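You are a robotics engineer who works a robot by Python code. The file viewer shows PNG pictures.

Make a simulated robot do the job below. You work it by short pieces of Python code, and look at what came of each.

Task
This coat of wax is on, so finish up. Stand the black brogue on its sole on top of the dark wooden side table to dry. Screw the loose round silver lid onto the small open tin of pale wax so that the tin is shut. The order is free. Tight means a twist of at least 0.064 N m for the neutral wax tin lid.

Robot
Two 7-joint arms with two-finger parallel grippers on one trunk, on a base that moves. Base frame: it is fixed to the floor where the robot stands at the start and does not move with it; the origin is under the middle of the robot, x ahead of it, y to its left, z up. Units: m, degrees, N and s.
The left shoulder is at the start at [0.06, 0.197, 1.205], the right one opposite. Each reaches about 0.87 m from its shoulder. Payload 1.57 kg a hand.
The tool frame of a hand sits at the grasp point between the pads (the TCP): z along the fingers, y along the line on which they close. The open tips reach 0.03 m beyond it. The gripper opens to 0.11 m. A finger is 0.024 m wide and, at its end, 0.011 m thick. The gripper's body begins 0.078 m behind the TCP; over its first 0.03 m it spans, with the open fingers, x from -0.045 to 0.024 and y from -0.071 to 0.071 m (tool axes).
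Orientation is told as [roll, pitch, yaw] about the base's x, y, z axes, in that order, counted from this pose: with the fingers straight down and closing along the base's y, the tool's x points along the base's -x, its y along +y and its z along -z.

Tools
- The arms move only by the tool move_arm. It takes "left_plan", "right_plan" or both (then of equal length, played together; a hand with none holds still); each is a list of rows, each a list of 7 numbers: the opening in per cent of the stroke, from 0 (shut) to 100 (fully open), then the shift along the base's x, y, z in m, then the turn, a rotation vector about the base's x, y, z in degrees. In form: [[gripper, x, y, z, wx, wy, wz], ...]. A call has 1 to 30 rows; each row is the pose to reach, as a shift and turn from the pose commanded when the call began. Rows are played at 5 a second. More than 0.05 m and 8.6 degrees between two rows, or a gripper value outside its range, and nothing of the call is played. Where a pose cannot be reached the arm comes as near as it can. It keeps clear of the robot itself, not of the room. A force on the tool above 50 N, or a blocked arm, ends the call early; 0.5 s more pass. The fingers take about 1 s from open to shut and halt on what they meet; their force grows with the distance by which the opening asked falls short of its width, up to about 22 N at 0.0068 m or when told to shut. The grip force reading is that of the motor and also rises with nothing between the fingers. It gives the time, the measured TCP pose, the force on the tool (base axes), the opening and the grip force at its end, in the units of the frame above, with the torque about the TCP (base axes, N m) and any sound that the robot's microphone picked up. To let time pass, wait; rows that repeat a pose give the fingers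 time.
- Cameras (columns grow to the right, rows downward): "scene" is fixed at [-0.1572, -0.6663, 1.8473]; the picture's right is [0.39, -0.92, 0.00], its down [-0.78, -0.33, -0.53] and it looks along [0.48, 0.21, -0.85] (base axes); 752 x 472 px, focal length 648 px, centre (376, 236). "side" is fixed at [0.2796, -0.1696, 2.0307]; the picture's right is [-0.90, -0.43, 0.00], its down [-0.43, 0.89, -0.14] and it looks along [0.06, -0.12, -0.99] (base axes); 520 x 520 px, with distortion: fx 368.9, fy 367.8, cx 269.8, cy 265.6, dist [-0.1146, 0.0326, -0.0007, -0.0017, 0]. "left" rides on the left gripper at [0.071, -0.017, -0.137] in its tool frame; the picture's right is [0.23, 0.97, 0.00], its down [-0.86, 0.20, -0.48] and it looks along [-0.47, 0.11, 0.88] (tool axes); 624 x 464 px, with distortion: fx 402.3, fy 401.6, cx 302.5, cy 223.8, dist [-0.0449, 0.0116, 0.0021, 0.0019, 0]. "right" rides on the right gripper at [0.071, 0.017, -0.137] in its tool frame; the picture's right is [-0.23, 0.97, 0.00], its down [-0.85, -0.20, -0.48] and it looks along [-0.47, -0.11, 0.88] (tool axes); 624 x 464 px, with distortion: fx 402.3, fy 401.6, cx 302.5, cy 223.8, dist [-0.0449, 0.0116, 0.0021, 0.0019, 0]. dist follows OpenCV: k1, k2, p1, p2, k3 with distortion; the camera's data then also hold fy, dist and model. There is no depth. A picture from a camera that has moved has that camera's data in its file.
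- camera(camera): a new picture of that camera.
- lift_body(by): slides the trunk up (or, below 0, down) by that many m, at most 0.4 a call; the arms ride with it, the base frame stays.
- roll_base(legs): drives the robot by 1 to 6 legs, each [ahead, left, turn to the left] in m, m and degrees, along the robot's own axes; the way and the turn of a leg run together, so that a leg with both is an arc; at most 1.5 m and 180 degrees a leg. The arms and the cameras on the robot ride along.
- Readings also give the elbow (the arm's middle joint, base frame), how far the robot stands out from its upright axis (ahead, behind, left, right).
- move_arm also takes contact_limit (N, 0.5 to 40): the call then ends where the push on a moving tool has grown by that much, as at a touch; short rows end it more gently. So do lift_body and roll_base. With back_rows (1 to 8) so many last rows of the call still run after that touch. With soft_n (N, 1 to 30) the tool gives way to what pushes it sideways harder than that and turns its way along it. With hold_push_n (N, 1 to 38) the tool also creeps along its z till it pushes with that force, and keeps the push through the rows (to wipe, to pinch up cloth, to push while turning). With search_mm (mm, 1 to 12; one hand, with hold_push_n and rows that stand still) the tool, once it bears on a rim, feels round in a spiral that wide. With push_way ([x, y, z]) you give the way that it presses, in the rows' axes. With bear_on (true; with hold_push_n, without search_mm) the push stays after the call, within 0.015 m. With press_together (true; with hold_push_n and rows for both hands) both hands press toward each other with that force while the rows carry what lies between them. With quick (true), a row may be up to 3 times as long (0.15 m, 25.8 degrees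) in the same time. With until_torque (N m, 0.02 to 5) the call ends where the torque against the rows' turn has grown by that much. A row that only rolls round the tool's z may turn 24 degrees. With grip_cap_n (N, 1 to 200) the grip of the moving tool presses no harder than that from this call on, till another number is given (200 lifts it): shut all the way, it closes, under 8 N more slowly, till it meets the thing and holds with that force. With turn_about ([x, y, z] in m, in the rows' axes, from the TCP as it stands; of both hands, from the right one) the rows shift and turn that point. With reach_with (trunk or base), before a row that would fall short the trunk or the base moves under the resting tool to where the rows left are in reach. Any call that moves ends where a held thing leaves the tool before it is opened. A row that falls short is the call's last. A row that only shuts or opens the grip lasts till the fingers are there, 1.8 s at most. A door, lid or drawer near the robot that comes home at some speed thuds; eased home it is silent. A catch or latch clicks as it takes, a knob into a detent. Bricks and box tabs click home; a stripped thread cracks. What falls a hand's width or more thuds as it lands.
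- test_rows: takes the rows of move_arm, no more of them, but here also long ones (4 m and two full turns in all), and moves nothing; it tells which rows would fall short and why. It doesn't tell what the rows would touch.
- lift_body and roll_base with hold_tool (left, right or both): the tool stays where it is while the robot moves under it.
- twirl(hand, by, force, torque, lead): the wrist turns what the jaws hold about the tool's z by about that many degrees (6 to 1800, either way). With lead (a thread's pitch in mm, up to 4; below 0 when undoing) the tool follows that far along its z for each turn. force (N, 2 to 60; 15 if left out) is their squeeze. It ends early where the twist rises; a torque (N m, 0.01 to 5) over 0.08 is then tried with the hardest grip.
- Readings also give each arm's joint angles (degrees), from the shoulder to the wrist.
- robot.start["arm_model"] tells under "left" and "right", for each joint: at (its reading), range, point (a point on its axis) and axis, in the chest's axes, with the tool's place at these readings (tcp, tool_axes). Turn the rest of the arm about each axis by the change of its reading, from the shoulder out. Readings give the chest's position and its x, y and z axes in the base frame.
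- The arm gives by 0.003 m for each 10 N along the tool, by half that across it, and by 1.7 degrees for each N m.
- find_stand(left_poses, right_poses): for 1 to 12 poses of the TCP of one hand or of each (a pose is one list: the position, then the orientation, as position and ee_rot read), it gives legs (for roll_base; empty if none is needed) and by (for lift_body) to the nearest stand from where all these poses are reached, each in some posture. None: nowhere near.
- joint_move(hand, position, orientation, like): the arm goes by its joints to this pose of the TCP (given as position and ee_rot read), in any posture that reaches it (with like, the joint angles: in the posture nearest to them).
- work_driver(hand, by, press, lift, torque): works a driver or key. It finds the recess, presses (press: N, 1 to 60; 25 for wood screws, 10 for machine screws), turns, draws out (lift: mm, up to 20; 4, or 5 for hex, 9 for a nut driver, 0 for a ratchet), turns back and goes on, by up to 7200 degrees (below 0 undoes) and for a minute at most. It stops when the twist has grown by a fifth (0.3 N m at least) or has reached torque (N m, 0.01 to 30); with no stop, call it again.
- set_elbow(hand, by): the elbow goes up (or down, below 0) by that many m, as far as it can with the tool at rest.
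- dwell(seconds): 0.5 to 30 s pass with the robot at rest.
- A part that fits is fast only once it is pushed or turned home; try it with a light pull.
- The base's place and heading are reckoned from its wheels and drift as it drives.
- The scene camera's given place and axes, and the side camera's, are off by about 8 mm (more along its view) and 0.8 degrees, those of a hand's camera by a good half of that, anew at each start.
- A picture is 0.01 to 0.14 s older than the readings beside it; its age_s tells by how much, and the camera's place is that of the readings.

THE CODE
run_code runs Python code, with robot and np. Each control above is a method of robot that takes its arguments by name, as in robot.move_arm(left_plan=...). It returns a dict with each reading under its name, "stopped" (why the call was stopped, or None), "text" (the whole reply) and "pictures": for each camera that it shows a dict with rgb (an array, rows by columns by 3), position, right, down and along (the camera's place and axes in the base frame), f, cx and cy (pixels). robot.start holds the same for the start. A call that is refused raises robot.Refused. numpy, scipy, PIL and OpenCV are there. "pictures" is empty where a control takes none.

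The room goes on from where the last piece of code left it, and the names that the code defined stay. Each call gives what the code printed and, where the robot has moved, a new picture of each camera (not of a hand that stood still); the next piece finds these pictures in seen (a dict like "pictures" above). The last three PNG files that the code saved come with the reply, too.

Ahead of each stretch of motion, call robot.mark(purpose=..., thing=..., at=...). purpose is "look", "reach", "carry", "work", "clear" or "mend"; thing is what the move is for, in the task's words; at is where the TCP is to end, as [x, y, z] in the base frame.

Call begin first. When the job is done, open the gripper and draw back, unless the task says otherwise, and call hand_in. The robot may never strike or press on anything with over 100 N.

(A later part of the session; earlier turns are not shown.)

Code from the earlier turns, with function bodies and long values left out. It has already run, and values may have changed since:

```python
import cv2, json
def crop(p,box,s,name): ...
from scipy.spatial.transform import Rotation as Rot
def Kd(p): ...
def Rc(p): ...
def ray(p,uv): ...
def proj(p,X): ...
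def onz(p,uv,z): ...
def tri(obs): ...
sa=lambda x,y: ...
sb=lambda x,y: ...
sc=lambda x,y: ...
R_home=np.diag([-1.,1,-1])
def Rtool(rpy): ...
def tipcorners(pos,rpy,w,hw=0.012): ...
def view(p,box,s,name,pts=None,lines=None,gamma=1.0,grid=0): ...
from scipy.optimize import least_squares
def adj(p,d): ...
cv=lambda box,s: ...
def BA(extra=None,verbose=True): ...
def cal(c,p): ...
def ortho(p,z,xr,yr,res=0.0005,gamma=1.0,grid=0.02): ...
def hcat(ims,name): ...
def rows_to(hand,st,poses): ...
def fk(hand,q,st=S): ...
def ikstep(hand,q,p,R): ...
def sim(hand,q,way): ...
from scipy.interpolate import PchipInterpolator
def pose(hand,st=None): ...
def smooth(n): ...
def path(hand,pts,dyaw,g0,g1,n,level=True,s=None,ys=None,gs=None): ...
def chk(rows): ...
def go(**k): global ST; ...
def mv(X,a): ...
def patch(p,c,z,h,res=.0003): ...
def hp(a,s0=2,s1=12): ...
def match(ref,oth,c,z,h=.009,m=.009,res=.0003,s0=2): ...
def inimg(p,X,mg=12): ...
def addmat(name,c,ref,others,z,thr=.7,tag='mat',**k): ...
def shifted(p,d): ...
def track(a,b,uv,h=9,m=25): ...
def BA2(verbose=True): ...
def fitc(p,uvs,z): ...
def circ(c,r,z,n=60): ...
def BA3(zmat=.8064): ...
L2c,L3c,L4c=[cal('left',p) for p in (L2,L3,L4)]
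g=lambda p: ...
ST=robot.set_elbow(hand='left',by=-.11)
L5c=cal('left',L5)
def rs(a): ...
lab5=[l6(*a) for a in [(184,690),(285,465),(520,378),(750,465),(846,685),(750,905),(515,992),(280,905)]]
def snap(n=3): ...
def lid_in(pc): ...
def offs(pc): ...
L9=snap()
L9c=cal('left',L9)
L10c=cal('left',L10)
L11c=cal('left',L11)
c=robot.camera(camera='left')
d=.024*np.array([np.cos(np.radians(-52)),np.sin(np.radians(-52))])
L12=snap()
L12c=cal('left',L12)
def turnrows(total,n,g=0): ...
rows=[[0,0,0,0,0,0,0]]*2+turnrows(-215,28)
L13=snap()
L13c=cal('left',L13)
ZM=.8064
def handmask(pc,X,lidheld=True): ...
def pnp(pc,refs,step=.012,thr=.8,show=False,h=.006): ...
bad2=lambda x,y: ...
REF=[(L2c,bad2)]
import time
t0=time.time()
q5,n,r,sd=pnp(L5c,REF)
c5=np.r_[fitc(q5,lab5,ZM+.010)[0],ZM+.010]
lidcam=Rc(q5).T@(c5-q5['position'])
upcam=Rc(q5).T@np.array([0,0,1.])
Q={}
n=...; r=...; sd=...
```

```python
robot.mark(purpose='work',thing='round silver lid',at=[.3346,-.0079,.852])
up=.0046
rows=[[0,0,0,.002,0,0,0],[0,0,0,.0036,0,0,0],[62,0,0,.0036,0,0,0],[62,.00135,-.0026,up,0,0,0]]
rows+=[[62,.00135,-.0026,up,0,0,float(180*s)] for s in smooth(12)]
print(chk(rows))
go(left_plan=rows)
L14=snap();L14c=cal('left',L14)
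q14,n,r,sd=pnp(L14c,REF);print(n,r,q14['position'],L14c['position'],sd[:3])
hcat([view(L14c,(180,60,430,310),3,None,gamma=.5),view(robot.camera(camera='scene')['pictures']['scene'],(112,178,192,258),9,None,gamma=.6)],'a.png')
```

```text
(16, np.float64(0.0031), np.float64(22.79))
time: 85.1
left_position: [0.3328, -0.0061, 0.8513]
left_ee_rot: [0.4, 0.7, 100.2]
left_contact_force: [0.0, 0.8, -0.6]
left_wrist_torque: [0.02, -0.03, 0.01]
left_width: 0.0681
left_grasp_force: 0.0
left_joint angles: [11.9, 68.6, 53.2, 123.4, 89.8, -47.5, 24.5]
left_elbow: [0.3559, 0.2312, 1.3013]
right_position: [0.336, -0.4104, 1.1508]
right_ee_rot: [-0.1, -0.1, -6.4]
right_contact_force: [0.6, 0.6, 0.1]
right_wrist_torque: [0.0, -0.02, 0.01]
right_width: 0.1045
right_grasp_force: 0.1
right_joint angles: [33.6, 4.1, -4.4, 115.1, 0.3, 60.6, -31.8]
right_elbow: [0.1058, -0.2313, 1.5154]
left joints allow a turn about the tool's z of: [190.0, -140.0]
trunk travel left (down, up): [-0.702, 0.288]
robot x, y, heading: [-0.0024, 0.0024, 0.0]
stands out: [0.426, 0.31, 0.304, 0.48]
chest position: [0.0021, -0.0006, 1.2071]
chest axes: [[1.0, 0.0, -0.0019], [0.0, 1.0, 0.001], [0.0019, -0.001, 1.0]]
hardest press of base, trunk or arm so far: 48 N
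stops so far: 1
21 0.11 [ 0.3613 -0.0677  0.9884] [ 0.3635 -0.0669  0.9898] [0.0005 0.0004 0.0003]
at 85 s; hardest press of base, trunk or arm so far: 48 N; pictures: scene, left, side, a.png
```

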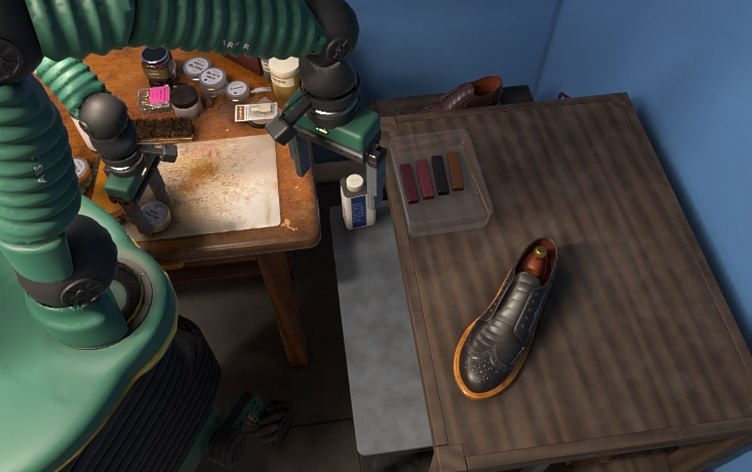

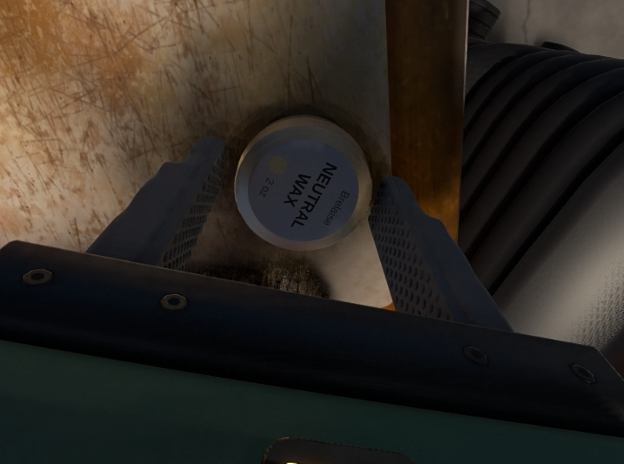

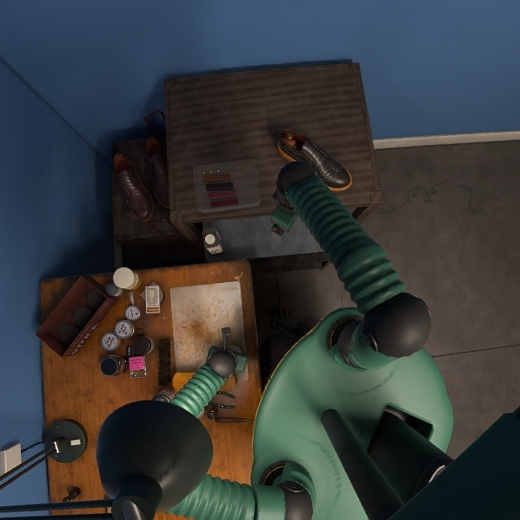

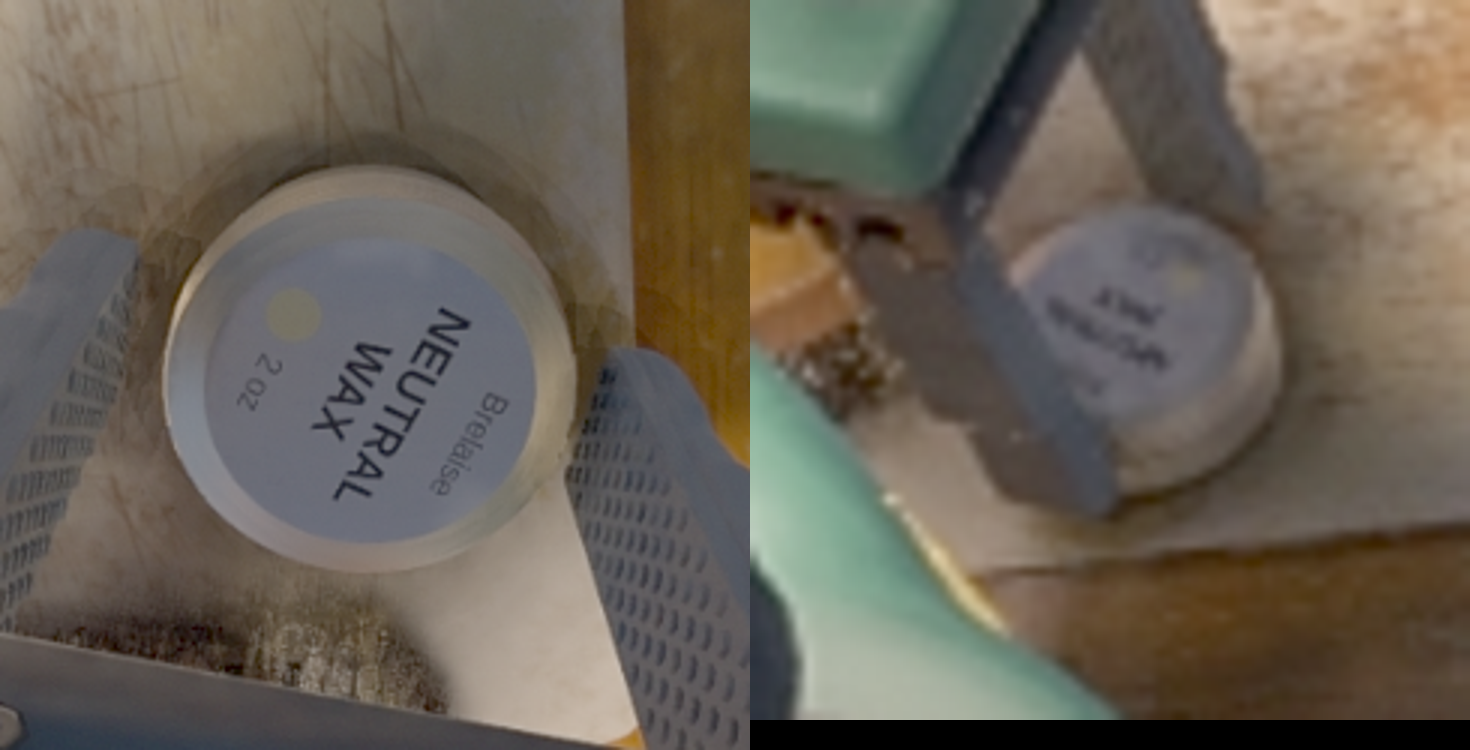

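```python
def intool(pc,st,X): return Rtool(st['left_ee_rot']).T@(X-np.array(st['left_position']))
# label fit in the camera frame, with known label radius
def labelfit(q,pts,r0):
    f=lambda z:fitc(q,pts,z)[1]-r0
    def rad(z):
        X=np.array([onz(q,uv,z)[:2] for uv in pts]);A=np.c_[2*X,np.ones(len(X))];s=np.linalg.lstsq(A,(X**2).sum(1),rcond=None)[0];return s[:2],np.sqrt(s[2]+s[0]**2+s[1]**2)
    (c1,r1_),(c2,r2_)=rad(.82),rad(.84);z=.82+.02*(r0-r1_)/(r2_-r1_);return np.r_[rad(z)[0],z]
def lidpose(q,ref=q5,zref=ZM+.010,c0=None,z0=.830,yaw0=0):
    """register the label print of picture q to the one lying on the mat"""
    A=hp(patch(ref,c5[:2],zref,.019,.0002),1.5,10);yy,xx_=np.mgrid[:A.shape[0],:A.shape[1]];m=np.hypot(yy-A.shape[0]/2,xx_-A.shape[1]/2)<A.shape[0]/2
    G=hp(cv2.cvtColor(q['rgb'],cv2.COLOR_RGB2GRAY).astype(np.float32),.7,4.5)
    P0=np.c_[.019-yy[m]*.0002,.019-xx_[m]*.0002][::3];a=A[m][::3];a=(a-a.mean())/a.std()
    from scipy.ndimage import map_coordinates
    def rs(v):
        c,s=np.cos(v[3]),np.sin(v[3]);X=np.c_[v[0]+P0[:,0]*c-P0[:,1]*s,v[1]+P0[:,0]*s+P0[:,1]*c,np.full(len(P0),v[2])]
        uv=proj(q,X);b=map_coordinates(G,[uv[:,1],uv[:,0]],order=3,prefilter=True);return (b-b.mean())/b.std()-a
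    best=None
    for dy in (-4,0,4):
        s=least_squares(rs,[*c0,z0,np.radians(yaw0+dy)],x_scale=[.001,.001,.002,.03],diff_step=None,max_nfev=25,jac=lambda v:np.stack([(rs(v+e)-rs(v-e))/(2*e.sum()) for e in np.diag([1e-4,1e-4,2e-4,3e-3])],1))
        if best is None or s.cost<best.cost: best=s
    return best.x[:3],np.degrees(best.x[3]),round(1-best.cost/len(a),2)
for nm,yw in [('L10',0),('L11',0),('L12',0),('L13',-214.5)]:
    q=Q[nm];c=q['position']+Rc(q)@lidcam;print(nm,lidpose(q,c0=c[:2],z0=c[2],yaw0=yw),q['position'],{'L10':L10c,'L11':L11c,'L12':L12c,'L13':L13c}[nm]['position'])
c14=onz(q14,(303,189),.830);X14=lidpose(q14,c0=c14[:2],yaw0=-214.5);print('L14',X14)
cam14=Rc(q14).T@(X14[0]-q14['position']);Xn=L14c['position']+Rc(L14c)@cam14;print('in reading frame',Xn,Xn-np.array(ST['left_position']),cam14,lidcam)
```

```text
L10 (array([0.3176, 0.0117, 0.8392]), np.float64(0.028979417682046954), np.float32(0.99)) [ 0.3773 -0.0254  0.9958] [ 0.3778 -0.0255  0.9956]
L11 (array([0.3207, 0.011 , 0.8327]), np.float64(0.8179710519373409), np.float32(0.98)) [ 0.3807 -0.0242  0.9891] [ 0.3795 -0.0238  0.9899]
L12 (array([ 0.3351, -0.0063,  0.8319]), np.float64(0.03524517511630314), np.float32(0.98)) [ 0.3937 -0.0418  0.9895] [ 0.3944 -0.0437  0.9907]
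L13 (array([ 0.3341, -0.0062,  0.8307]), np.float64(-213.9541310473324), np.float32(0.99)) [0.3061 0.0559 0.9879] [0.3051 0.0559 0.9881]
L14 (array([ 0.3333, -0.0052,  0.8303]), np.float64(-214.64496754021124), np.float32(0.99))
in reading frame [ 0.3346 -0.0047  0.8317] [ 0.0018  0.0014 -0.0196] [-0.     -0.0133  0.1718] [-0.0009 -0.0136  0.1712]
at 85 s; hardest press of base, trunk or arm so far: 48 N; pictures: none, as the robot has not moved
```

```python
p0,R0_=pose('left');lean=(Rot.from_euler('z',ST['left_ee_rot'][2],degrees=True)*R0_.inv()).as_rotvec(degrees=True)
robot.mark(purpose='work',thing='round silver lid',at=[.333,-.006,.852])
r0=[-.0008,.0006,.0013,*map(float,lean)]
go(left_plan=[[62]+r0,[0]+r0,[0]+r0])
L15=snap();L15c=cal('left',L15)
def short(): print(ST['time'],ST['left_position'],ST['left_ee_rot'],ST['left_contact_force'],ST['left_wrist_torque'],ST['left_width'],ST['stopped'],[l for l in ST['text'].split('\n') if 'sound' in l or 'heard' in l or 'leant' in l])
def measure(yaw0):
    p=snap();pc=cal('left',p);q,n,r,sd=pnp(pc,REF);c=onz(q,(302,189),.830);X=lidpose(q,c0=c[:2],yaw0=yaw0);print('lid',X,n,sd[2].round(4),'in cam',Rc(q).T@(X[0]-q['position']));return p,X
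_,X15=measure(-214.6)
y15=ST['left_ee_rot'][2]
ST=robot.move_arm(left_plan=[[0,0,0,0,0,0,0]]*3+turnrows(-25,5),hold_push_n=12,until_torque=.2);short()
L16,X16=measure(-214.6+ST['left_ee_rot'][2]-y15)
```

```text
time: 86.4
left_position: [0.3331, -0.0047, 0.8515]
left_ee_rot: [0.0, -0.1, 100.1]
left_contact_force: [0.1, 0.3, 0.7]
left_mean force: [0.2, 0.31, 1.14]
left_wrist_torque: [-0.03, 0.02, 0.04]
left_width: 0.0581
left_grasp_force: 22.2
left_joint angles: [11.3, 68.2, 53.2, 123.5, 90.1, -48.1, 25.0]
left_elbow: [0.3546, 0.2265, 1.3038]
right_position: [0.3359, -0.4105, 1.1508]
right_ee_rot: [-0.1, -0.2, -6.4]
right_contact_force: [0.0, 0.4, 0.4]
right_mean force: [0.26, 0.29, 0.08]
right_wrist_torque: [0.01, -0.03, 0.02]
right_width: 0.1045
right_grasp_force: 0.1
right_joint angles: [33.6, 4.1, -4.4, 115.1, 0.3, 60.6, -31.8]
right_elbow: [0.1058, -0.2313, 1.5154]
left joints allow a turn about the tool's z of: [190.0, -180.0]
trunk travel left (down, up): [-0.702, 0.288]
robot x, y, heading: [-0.0024, 0.0024, 0.0]
stands out: [0.425, 0.31, 0.301, 0.48]
chest position: [0.002, -0.0007, 1.2071]
chest axes: [[1.0, 0.0, -0.0017], [0.0, 1.0, 0.0011], [0.0017, -0.0011, 1.0]]
hardest press of base, trunk or arm so far: 48 N
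stops so far: 1
lid (array([ 0.3342, -0.0044,  0.8306]), np.float64(-214.63813377630441), np.float32(0.99)) 23 0.0004 in cam [-0.0013 -0.0148  0.1727]
89.2 [0.3339, -0.0061, 0.8515] [0.1, 0.0, 75.3] [-1.1, -1.1, 12.2] [-0.01, 0.04, 0.13] 0.0581 None []
lid (array([ 0.3346, -0.0051,  0.8308]), np.float64(-239.00480049202375), np.float32(0.98)) 41 0.0003 in cam [-0.0013 -0.0148  0.1728]
at 89 s; hardest press of base, trunk or arm so far: 48 N; pictures: scene, left, side
```

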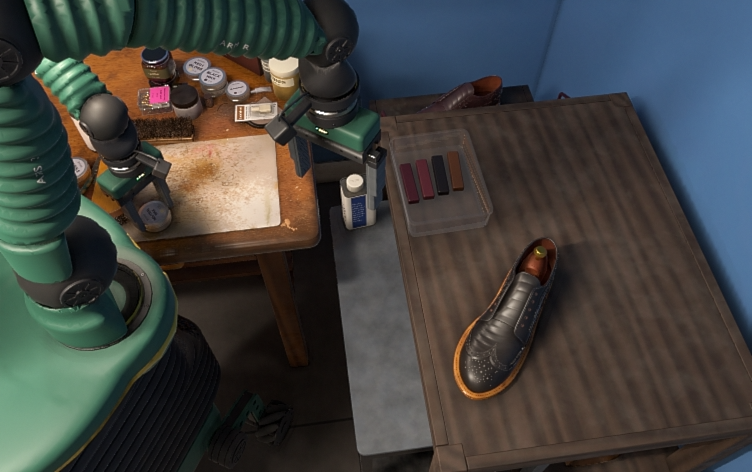

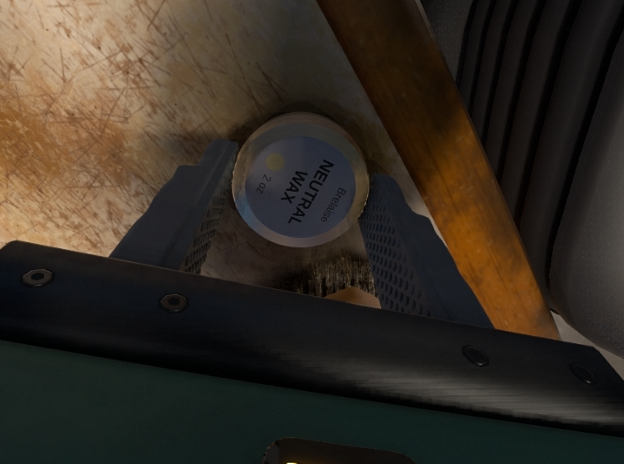

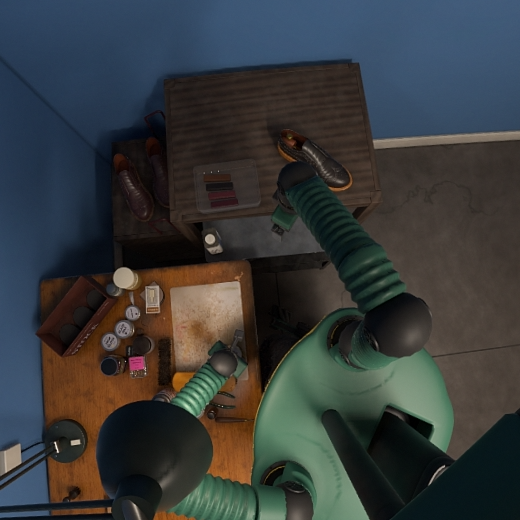

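```python
robot.mark(purpose='work',thing='round silver lid',at=[.334,-.006,.85])
y16=ST['left_ee_rot'][2]
ST=robot.move_arm(left_plan=turnrows(-150,21),hold_push_n=12,until_torque=.08);short()
L17,X17=measure(X16[1]+ST['left_ee_rot'][2]-y16)
print(ST['left_elbow'])
hcat([view(L16,(220,90,390,270),4,None,gamma=.5),view(L17,(220,90,390,270),4,None,gamma=.5)],'a.png')
```

```text
93.8 [0.3337, -0.0061, 0.8515] [0.0, 0.0, -74.7] [0.1, 0.3, 11.8] [0.01, 0.01, 0.12] 0.0581 None []
lid (array([ 0.3344, -0.007 ,  0.8306]), np.float64(-389.08949129829875), np.float32(0.98)) 33 0.0002 in cam [-0.0013 -0.0148  0.1728]
[0.354, 0.2192, 1.3114]
at 94 s; hardest press of base, trunk or arm so far: 48 N; pictures: scene, left, side, a.png
```

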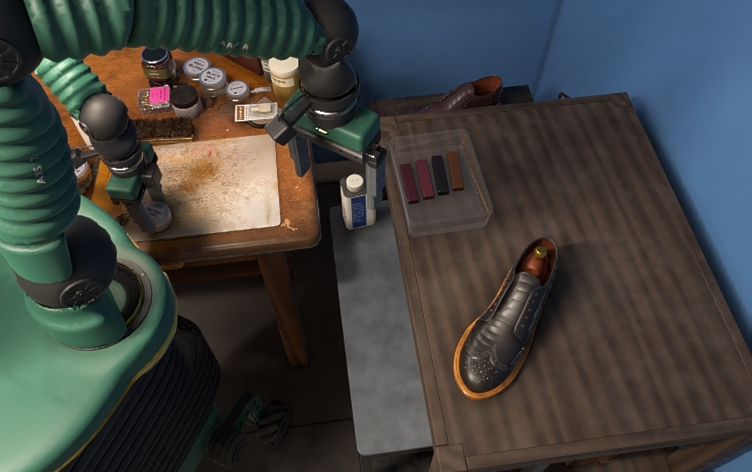

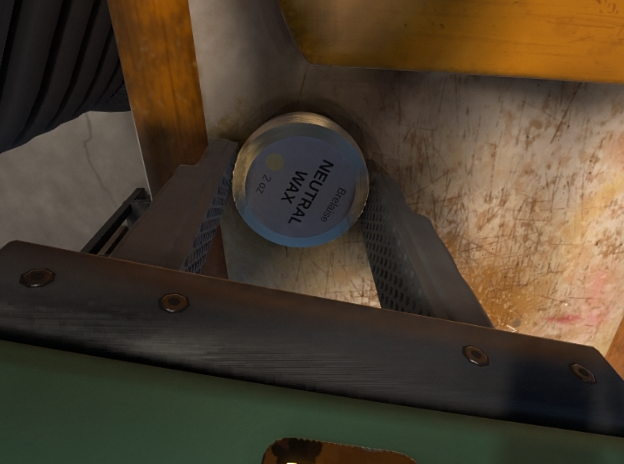

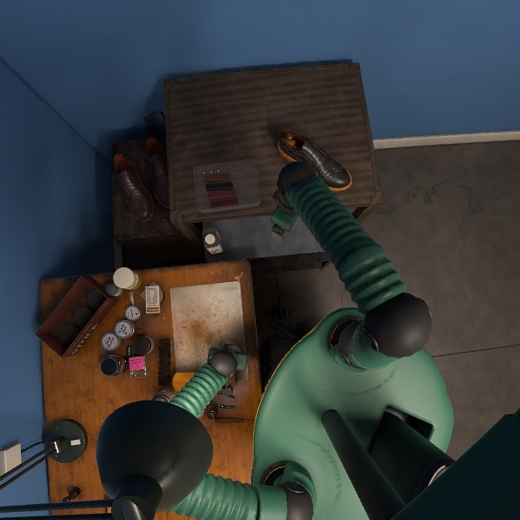

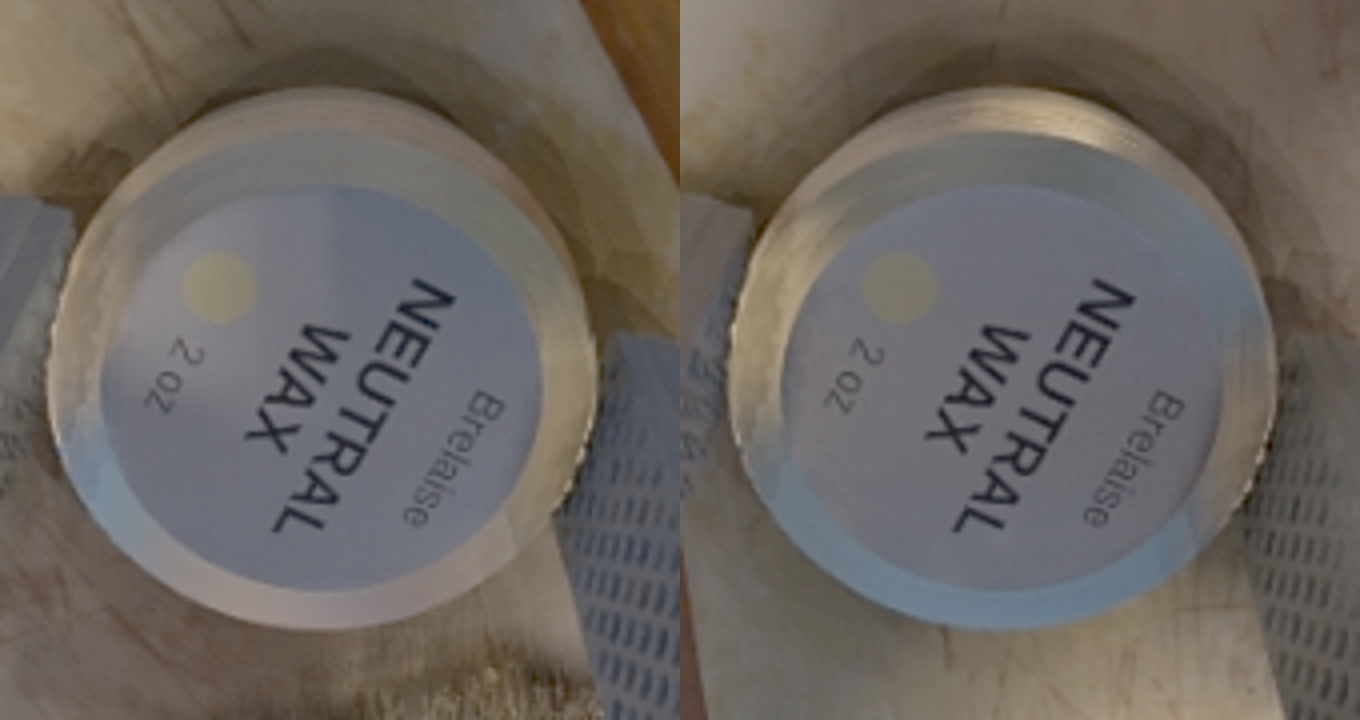

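```python
robot.mark(purpose='carry',thing='tin of pale wax, up to the holding hand',at=[.334,-.006,.922])
SCb=robot.camera(camera='scene')['pictures']['scene']
go(left_plan=[[0,0,0,z,0,0,0] for z in (.003,.008,.013,.016)])
L18=snap()
hcat([view(SCb,(122,180,192,250),8,None,gamma=.6),view(robot.camera(camera='scene')['pictures']['scene'],(122,180,192,250),8,None,gamma=.6)],'a.png')
hcat([view(L17,(220,70,390,270),4,None,gamma=.5),view(L18,(220,70,390,270),4,None,gamma=.5)],'b.png')
```

```text
time: 95.0
left_position: [0.3332, -0.0034, 0.8638]
left_ee_rot: [0.0, 0.0, -75.0]
left_contact_force: [-0.6, -0.5, -0.3]
left_wrist_torque: [-0.02, 0.0, 0.0]
left_width: 0.0581
left_grasp_force: 22.1
left_joint angles: [10.5, 64.9, 52.8, 124.3, 93.3, -46.2, -151.1]
left_elbow: [0.3508, 0.2233, 1.3183]
right_position: [0.3359, -0.4105, 1.151]
right_ee_rot: [-0.1, -0.1, -6.4]
right_contact_force: [0.6, -0.2, 0.3]
right_wrist_torque: [-0.07, 0.01, 0.01]
right_width: 0.1045
right_grasp_force: 0.1
right_joint angles: [33.6, 4.1, -4.4, 115.0, 0.3, 60.6, -31.8]
right_elbow: [0.1051, -0.2285, 1.516]
left joints allow a turn about the tool's z of: [20.0, -360.0]
trunk travel left (down, up): [-0.702, 0.288]
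robot x, y, heading: [-0.0024, 0.0024, 0.0]
stands out: [0.423, 0.31, 0.297, 0.48]
chest position: [0.0022, -0.0017, 1.207]
chest axes: [[1.0, 0.0, -0.002], [0.0, 1.0, 0.001], [0.002, -0.001, 1.0]]
hardest press of base, trunk or arm so far: 48 N
stops so far: 1
at 95 s; hardest press of base, trunk or arm so far: 48 N; pictures: scene, left, side, a.png, b.png
```

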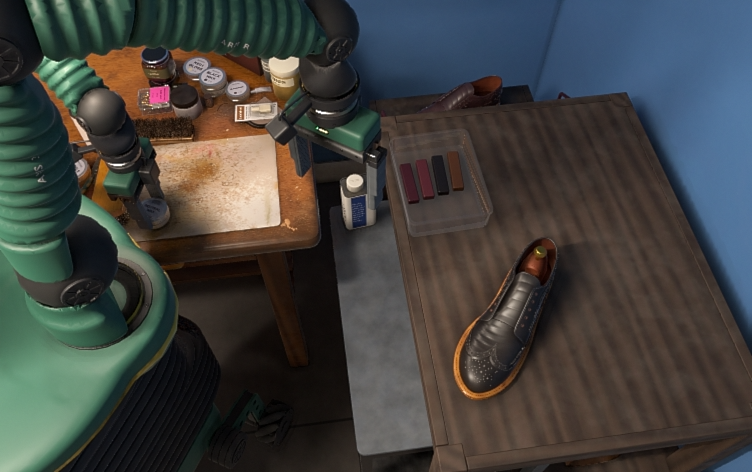

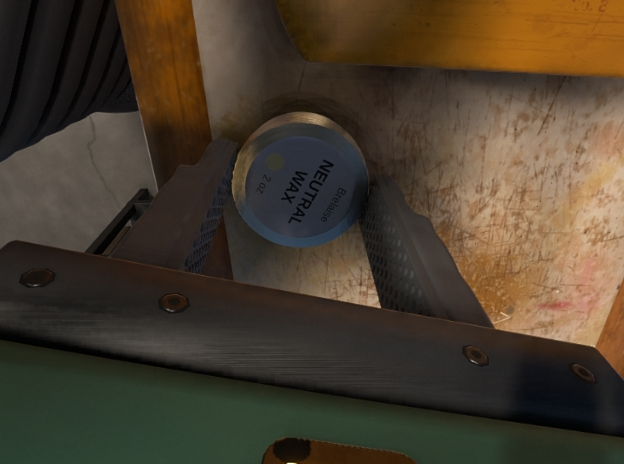

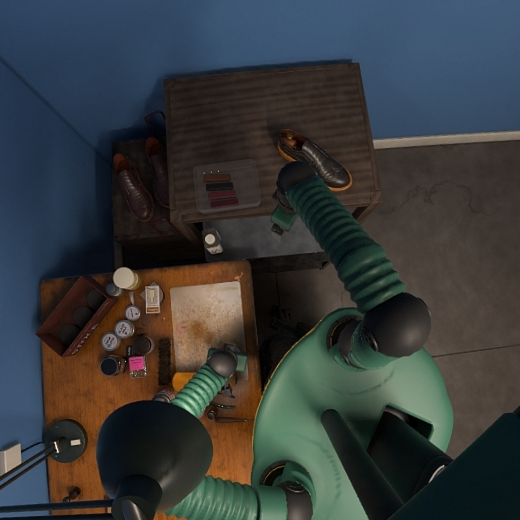

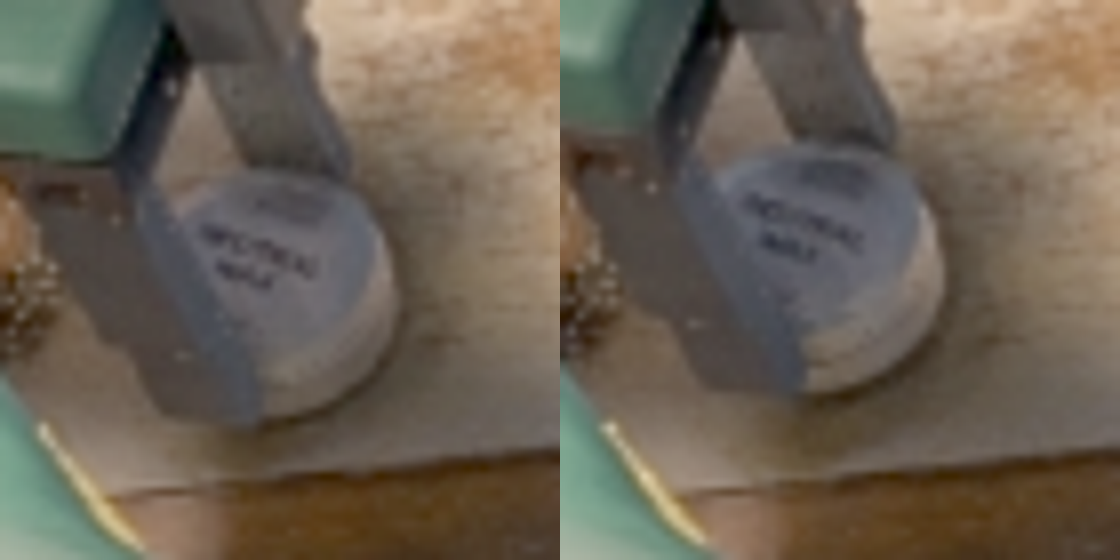

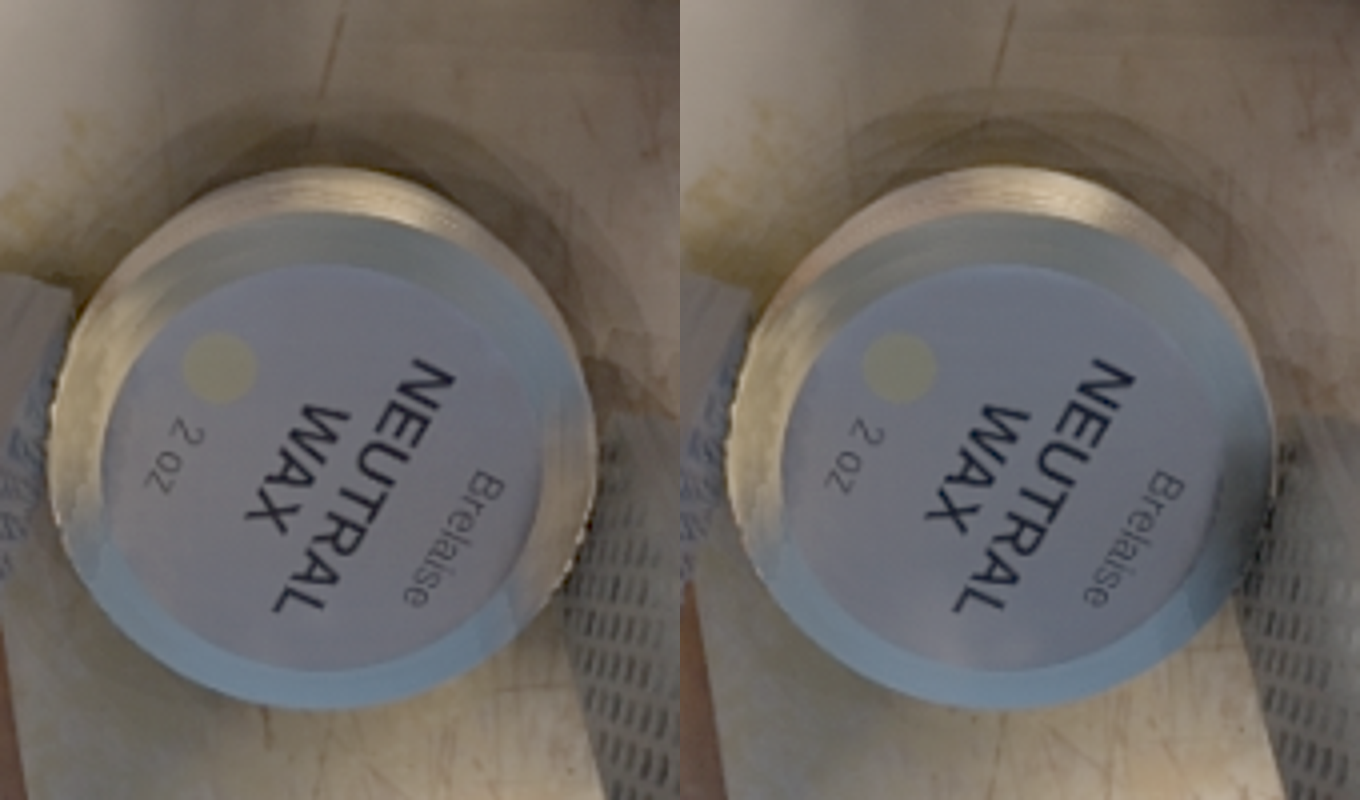

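```python
from scipy.spatial.transform import Slerp
def path6(hand,pts,Rt,g0,g1,n,rs=None):
    p0,R0_=pose(hand); W=np.vstack([p0]+[np.array(p,float) for p in pts])
    d=np.r_[0,np.cumsum(np.linalg.norm(np.diff(W,axis=0),axis=1)+1e-9)]; d/=d[-1]
    f=PchipInterpolator(d,W); s=smooth(n); rs=s if rs is None else rs
    rv=(Rt*R0_.inv()).as_rotvec(degrees=True)
    return [[float(g0+(g1-g0)*a),*map(float,f(a)-p0),*map(float,rv*b)] for a,b in zip(s,rs)]
def simrows(hand,rows,every=3):
    q=np.array(ST[hand+'_joint angles']);p0,R0_=pose(hand)
    for i,r in enumerate(rows):
        Rm=(Rot.from_rotvec(r[4:],degrees=True)*R0_).as_matrix()@R_home
        q=ikstep(hand,q,p0+r[1:4],Rm)
        if i%every==every-1 or i==len(rows)-1:
            t,_,pts,_=fk(hand,q);print(i,q.round(0),'elbow',pts[3].round(3),'wrist',pts[5].round(3),'tcp',t.round(3))
TP=np.array([.345,-.02,.925])
for psi in (75,):
    dirv=np.array([np.cos(np.radians(psi)),np.sin(np.radians(psi)),0])
    Rt=Rot.from_euler('xyz',[0,90,psi+180],degrees=True);print((Rt.as_matrix()@R_home).round(2))
    pre=np.r_[TP[:2],.8785]-dirv*.085
    n=24
    rr=path6('right',[pre-dirv*.09+[0,0,.10],pre-dirv*.025+[0,0,.015],pre],Rt,95,75,n)
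    lr=path('left',[TP],95,0,0,n)
    print(chk(rr),chk(lr));simrows('right',rr);simrows('left',lr,8)
    print(robot.test_rows(left_plan=lr,right_plan=rr)['text'])
```

```text
[[ 0.    0.97  0.26]
 [ 0.   -0.26  0.97]
 [ 1.    0.   -0.  ]]
(24, np.float64(0.0263), np.float64(7.99)) (24, np.float64(0.0041), np.float64(6.06))
2 [ 33.   6.  -4. 115.   2.  63. -29.] elbow [ 0.113 -0.236  1.511] wrist [ 0.339 -0.409  1.385] tcp [ 0.331 -0.395  1.143]
5 [ 33.  10.  -4. 116.   7.  68. -22.] elbow [ 0.131 -0.246  1.506] wrist [ 0.348 -0.409  1.353] tcp [ 0.318 -0.354  1.118]
8 [ 33.  18.  -3. 119.  17.  71. -16.] elbow [ 0.166 -0.27   1.49 ] wrist [ 0.354 -0.414  1.288] tcp [ 0.307 -0.299  1.079]
11 [ 36.  32.  -2. 122.  31.  71. -13.] elbow [ 0.215 -0.311  1.451] wrist [ 0.346 -0.417  1.189] tcp [ 0.301 -0.239  1.029]
14 [ 40.  50.   1. 123.  44.  70. -14.] elbow [ 0.26  -0.363  1.377] wrist [ 0.319 -0.407  1.074] tcp [ 0.3   -0.186  0.975]
17 [ 43.  71.   4. 117.  54.  72. -15.] elbow [ 0.282 -0.405  1.275] wrist [ 0.291 -0.386  0.964] tcp [ 0.309 -0.148  0.918]
20 [ 45.  84.   7. 112.  60.  73. -14.] elbow [ 0.281 -0.417  1.203] wrist [ 0.269 -0.354  0.898] tcp [ 0.319 -0.117  0.887]
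23 [ 46.  88.   8. 111.  63.  73. -13.] elbow [ 0.279 -0.418  1.179] wrist [ 0.26  -0.337  0.879] tcp [ 0.323 -0.102  0.879]
7 [  11.   62.   54.  124.   98.  -47. -130.] elbow [0.344 0.223 1.331] wrist [ 0.336 -0.008  1.122] tcp [ 0.336 -0.008  0.879]
15 [ 10.  56.  56. 123. 107. -46. -89.] elbow [0.33  0.216 1.36 ] wrist [ 0.342 -0.016  1.152] tcp [ 0.342 -0.016  0.909]
23 [  9.  53.  55. 122. 112. -45. -68.] elbow [0.32  0.21  1.377] wrist [ 0.345 -0.02   1.168] tcp [ 0.345 -0.02   0.925]
every row is in reach
at 95 s; hardest press of base, trunk or arm so far: 48 N; pictures: scene, side
```

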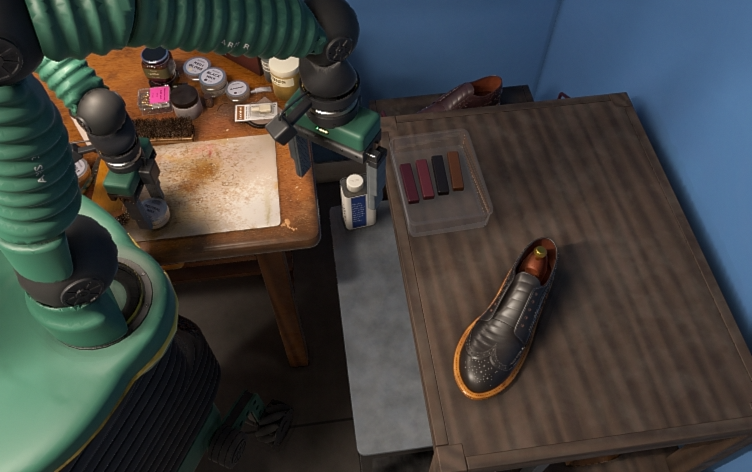

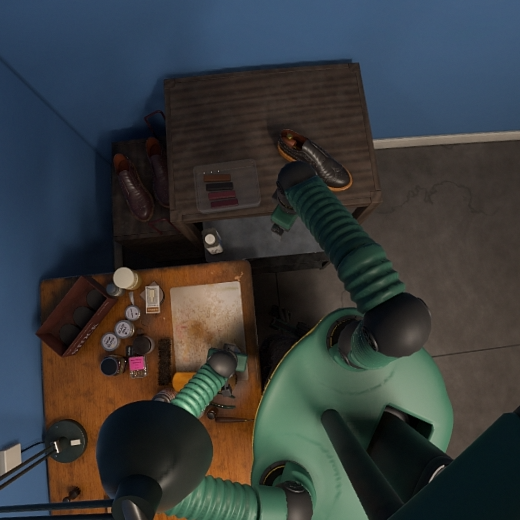

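```python
robot.mark(purpose='carry',thing='tin of pale wax, up to the holding hand',at=list(map(float,TP)))
ST=robot.set_elbow(hand='left',by=-.085);short();print(ST['left_elbow'])
rr=path6('right',[pre-dirv*.09+[0,0,.10],pre-dirv*.025+[0,0,.015],pre],Rt,95,75,n)
lr=path('left',[TP],20-ST['left_ee_rot'][2],0,0,n)
simrows('left',lr,8)
q=np.array(ST['left_joint angles']);p0,R0_=pose('left')
for r in lr: q=ikstep('left',q,p0+r[1:4],(Rot.from_rotvec(r[4:],degrees=True)*R0_).as_matrix()@R_home)
ez=fk('left',q)[2][3][2];t=robot.test_rows(left_plan=lr,right_plan=rr);print(ez,t['text'])
if ez<1.335 and 'every row' in t['text']:
    robot.mark(purpose='reach',thing='tin of pale wax',at=[.342,-.032,.8785])
    go(left_plan=lr,right_plan=rr)
```

```text
96.0 [0.3335, -0.0039, 0.8648] [0.0, -0.1, -75.0] [0.4, -1.0, -0.9] [-0.04, -0.01, 0.0] 0.0581 None []
[0.3635, 0.2748, 1.243]
7 [  21.   80.   69.  124.   87.  -66. -129.] elbow [0.358 0.276 1.248] wrist [ 0.336 -0.008  1.123] tcp [ 0.336 -0.008  0.88 ]
15 [ 21.  78.  73. 123.  91. -69. -84.] elbow [0.356 0.275 1.262] wrist [ 0.342 -0.016  1.153] tcp [ 0.342 -0.016  0.91 ]
23 [ 21.  76.  75. 122.  94. -70. -61.] elbow [0.355 0.274 1.271] wrist [ 0.345 -0.02   1.168] tcp [ 0.345 -0.02   0.925]
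1.271463691057283 every row is in reach
time: 101.1
left_position: [0.3451, -0.0212, 0.9237]
left_ee_rot: [0.1, 0.2, 19.8]
left_contact_force: [-0.2, -0.3, -0.5]
left_wrist_torque: [-0.01, 0.01, 0.02]
left_width: 0.0581
left_grasp_force: 22.2
left_joint angles: [21.0, 76.6, 75.3, 122.7, 93.9, -70.4, -60.9]
left_elbow: [0.3505, 0.2735, 1.2681]
right_position: [0.3249, -0.1028, 0.8764]
right_ee_rot: [-14.8, 90.0, -119.5]
right_contact_force: [0.3, -0.2, 0.1]
right_wrist_torque: [-0.03, 0.03, 0.0]
right_width: 0.0828
right_grasp_force: 0.1
right_joint angles: [46.5, 88.6, 8.2, 111.4, 62.0, 72.8, -13.5]
right_elbow: [0.2773, -0.4203, 1.1802]
left joints allow a turn about the tool's z of: [110.0, -280.0]
right joints allow a turn about the tool's z of: [190.0, -240.0]
trunk travel left (down, up): [-0.702, 0.288]
robot x, y, heading: [-0.0024, 0.0024, 0.0]
stands out: [0.429, 0.31, 0.339, 0.498]
chest position: [0.002, -0.0013, 1.2066]
chest axes: [[1.0, 0.0, -0.0021], [0.0, 1.0, 0.0012], [0.0021, -0.0012, 1.0]]
hardest press of base, trunk or arm so far: 48 N
stops so far: 1
at 101 s; hardest press of base, trunk or arm so far: 48 N; pictures: scene, right, left, side
```

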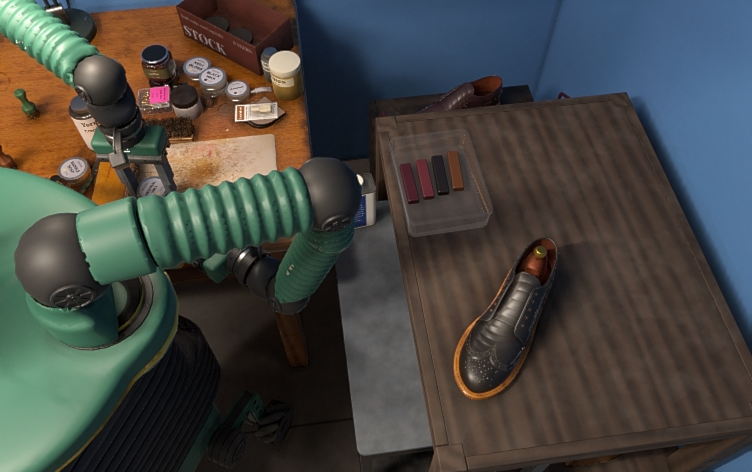

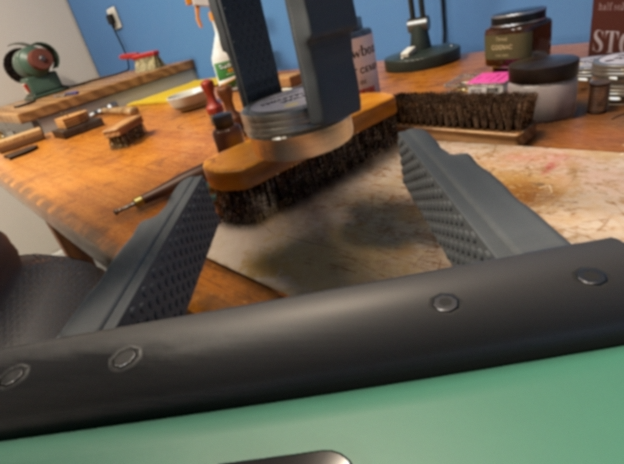

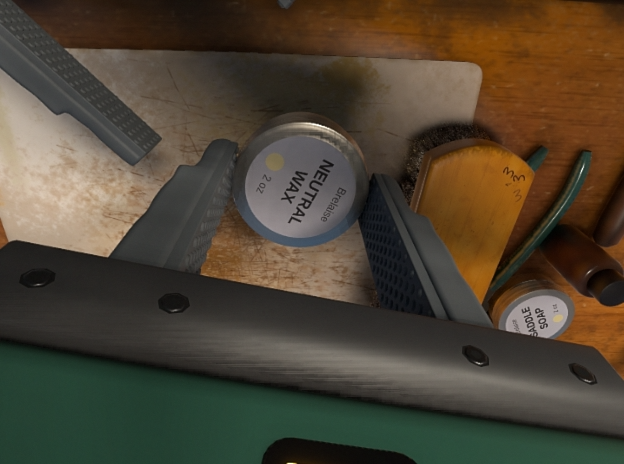

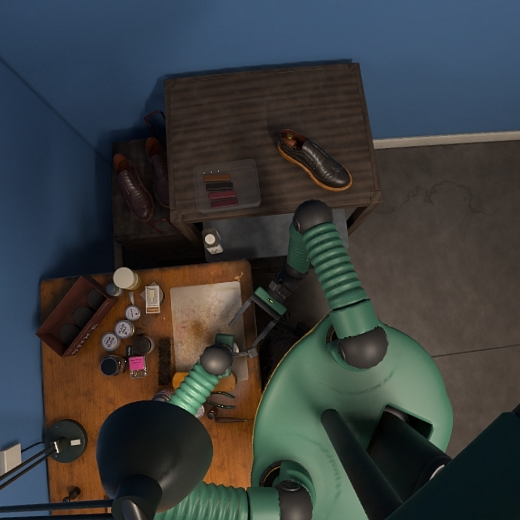

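```python
fs=[robot.camera(camera='right')['pictures']['right'] for _ in range(3)]
R10=dict(fs[-1]);R10['rgb']=np.mean([f['rgb'] for f in fs],0).astype(np.uint8);R10c=cal('right',R10)
pl=np.array(ST['left_position']);zb_=pl[2]-.0451
view(R10c,(215,60,385,190),7,'a.png',gamma=.7)
view(R10c,(215,60,385,190),7,'b.png',gamma=.7,lines=[circ(pl,.0275,zb_+.002),circ(pl,.030,zb_+.0146),circ(pl,.0237,zb_+.0242)],pts=tipcorners(pl,ST['left_ee_rot'],ST['left_width']))
Lc=cal('left',seen['left'])
view(Lc,(60,0,400,260),3,'c.png',pts=tipcorners(ST['right_position'],ST['right_ee_rot'],ST['right_width']))
```

```text
at 101 s; hardest press of base, trunk or arm so far: 48 N; pictures: a.png, b.png, c.png
```

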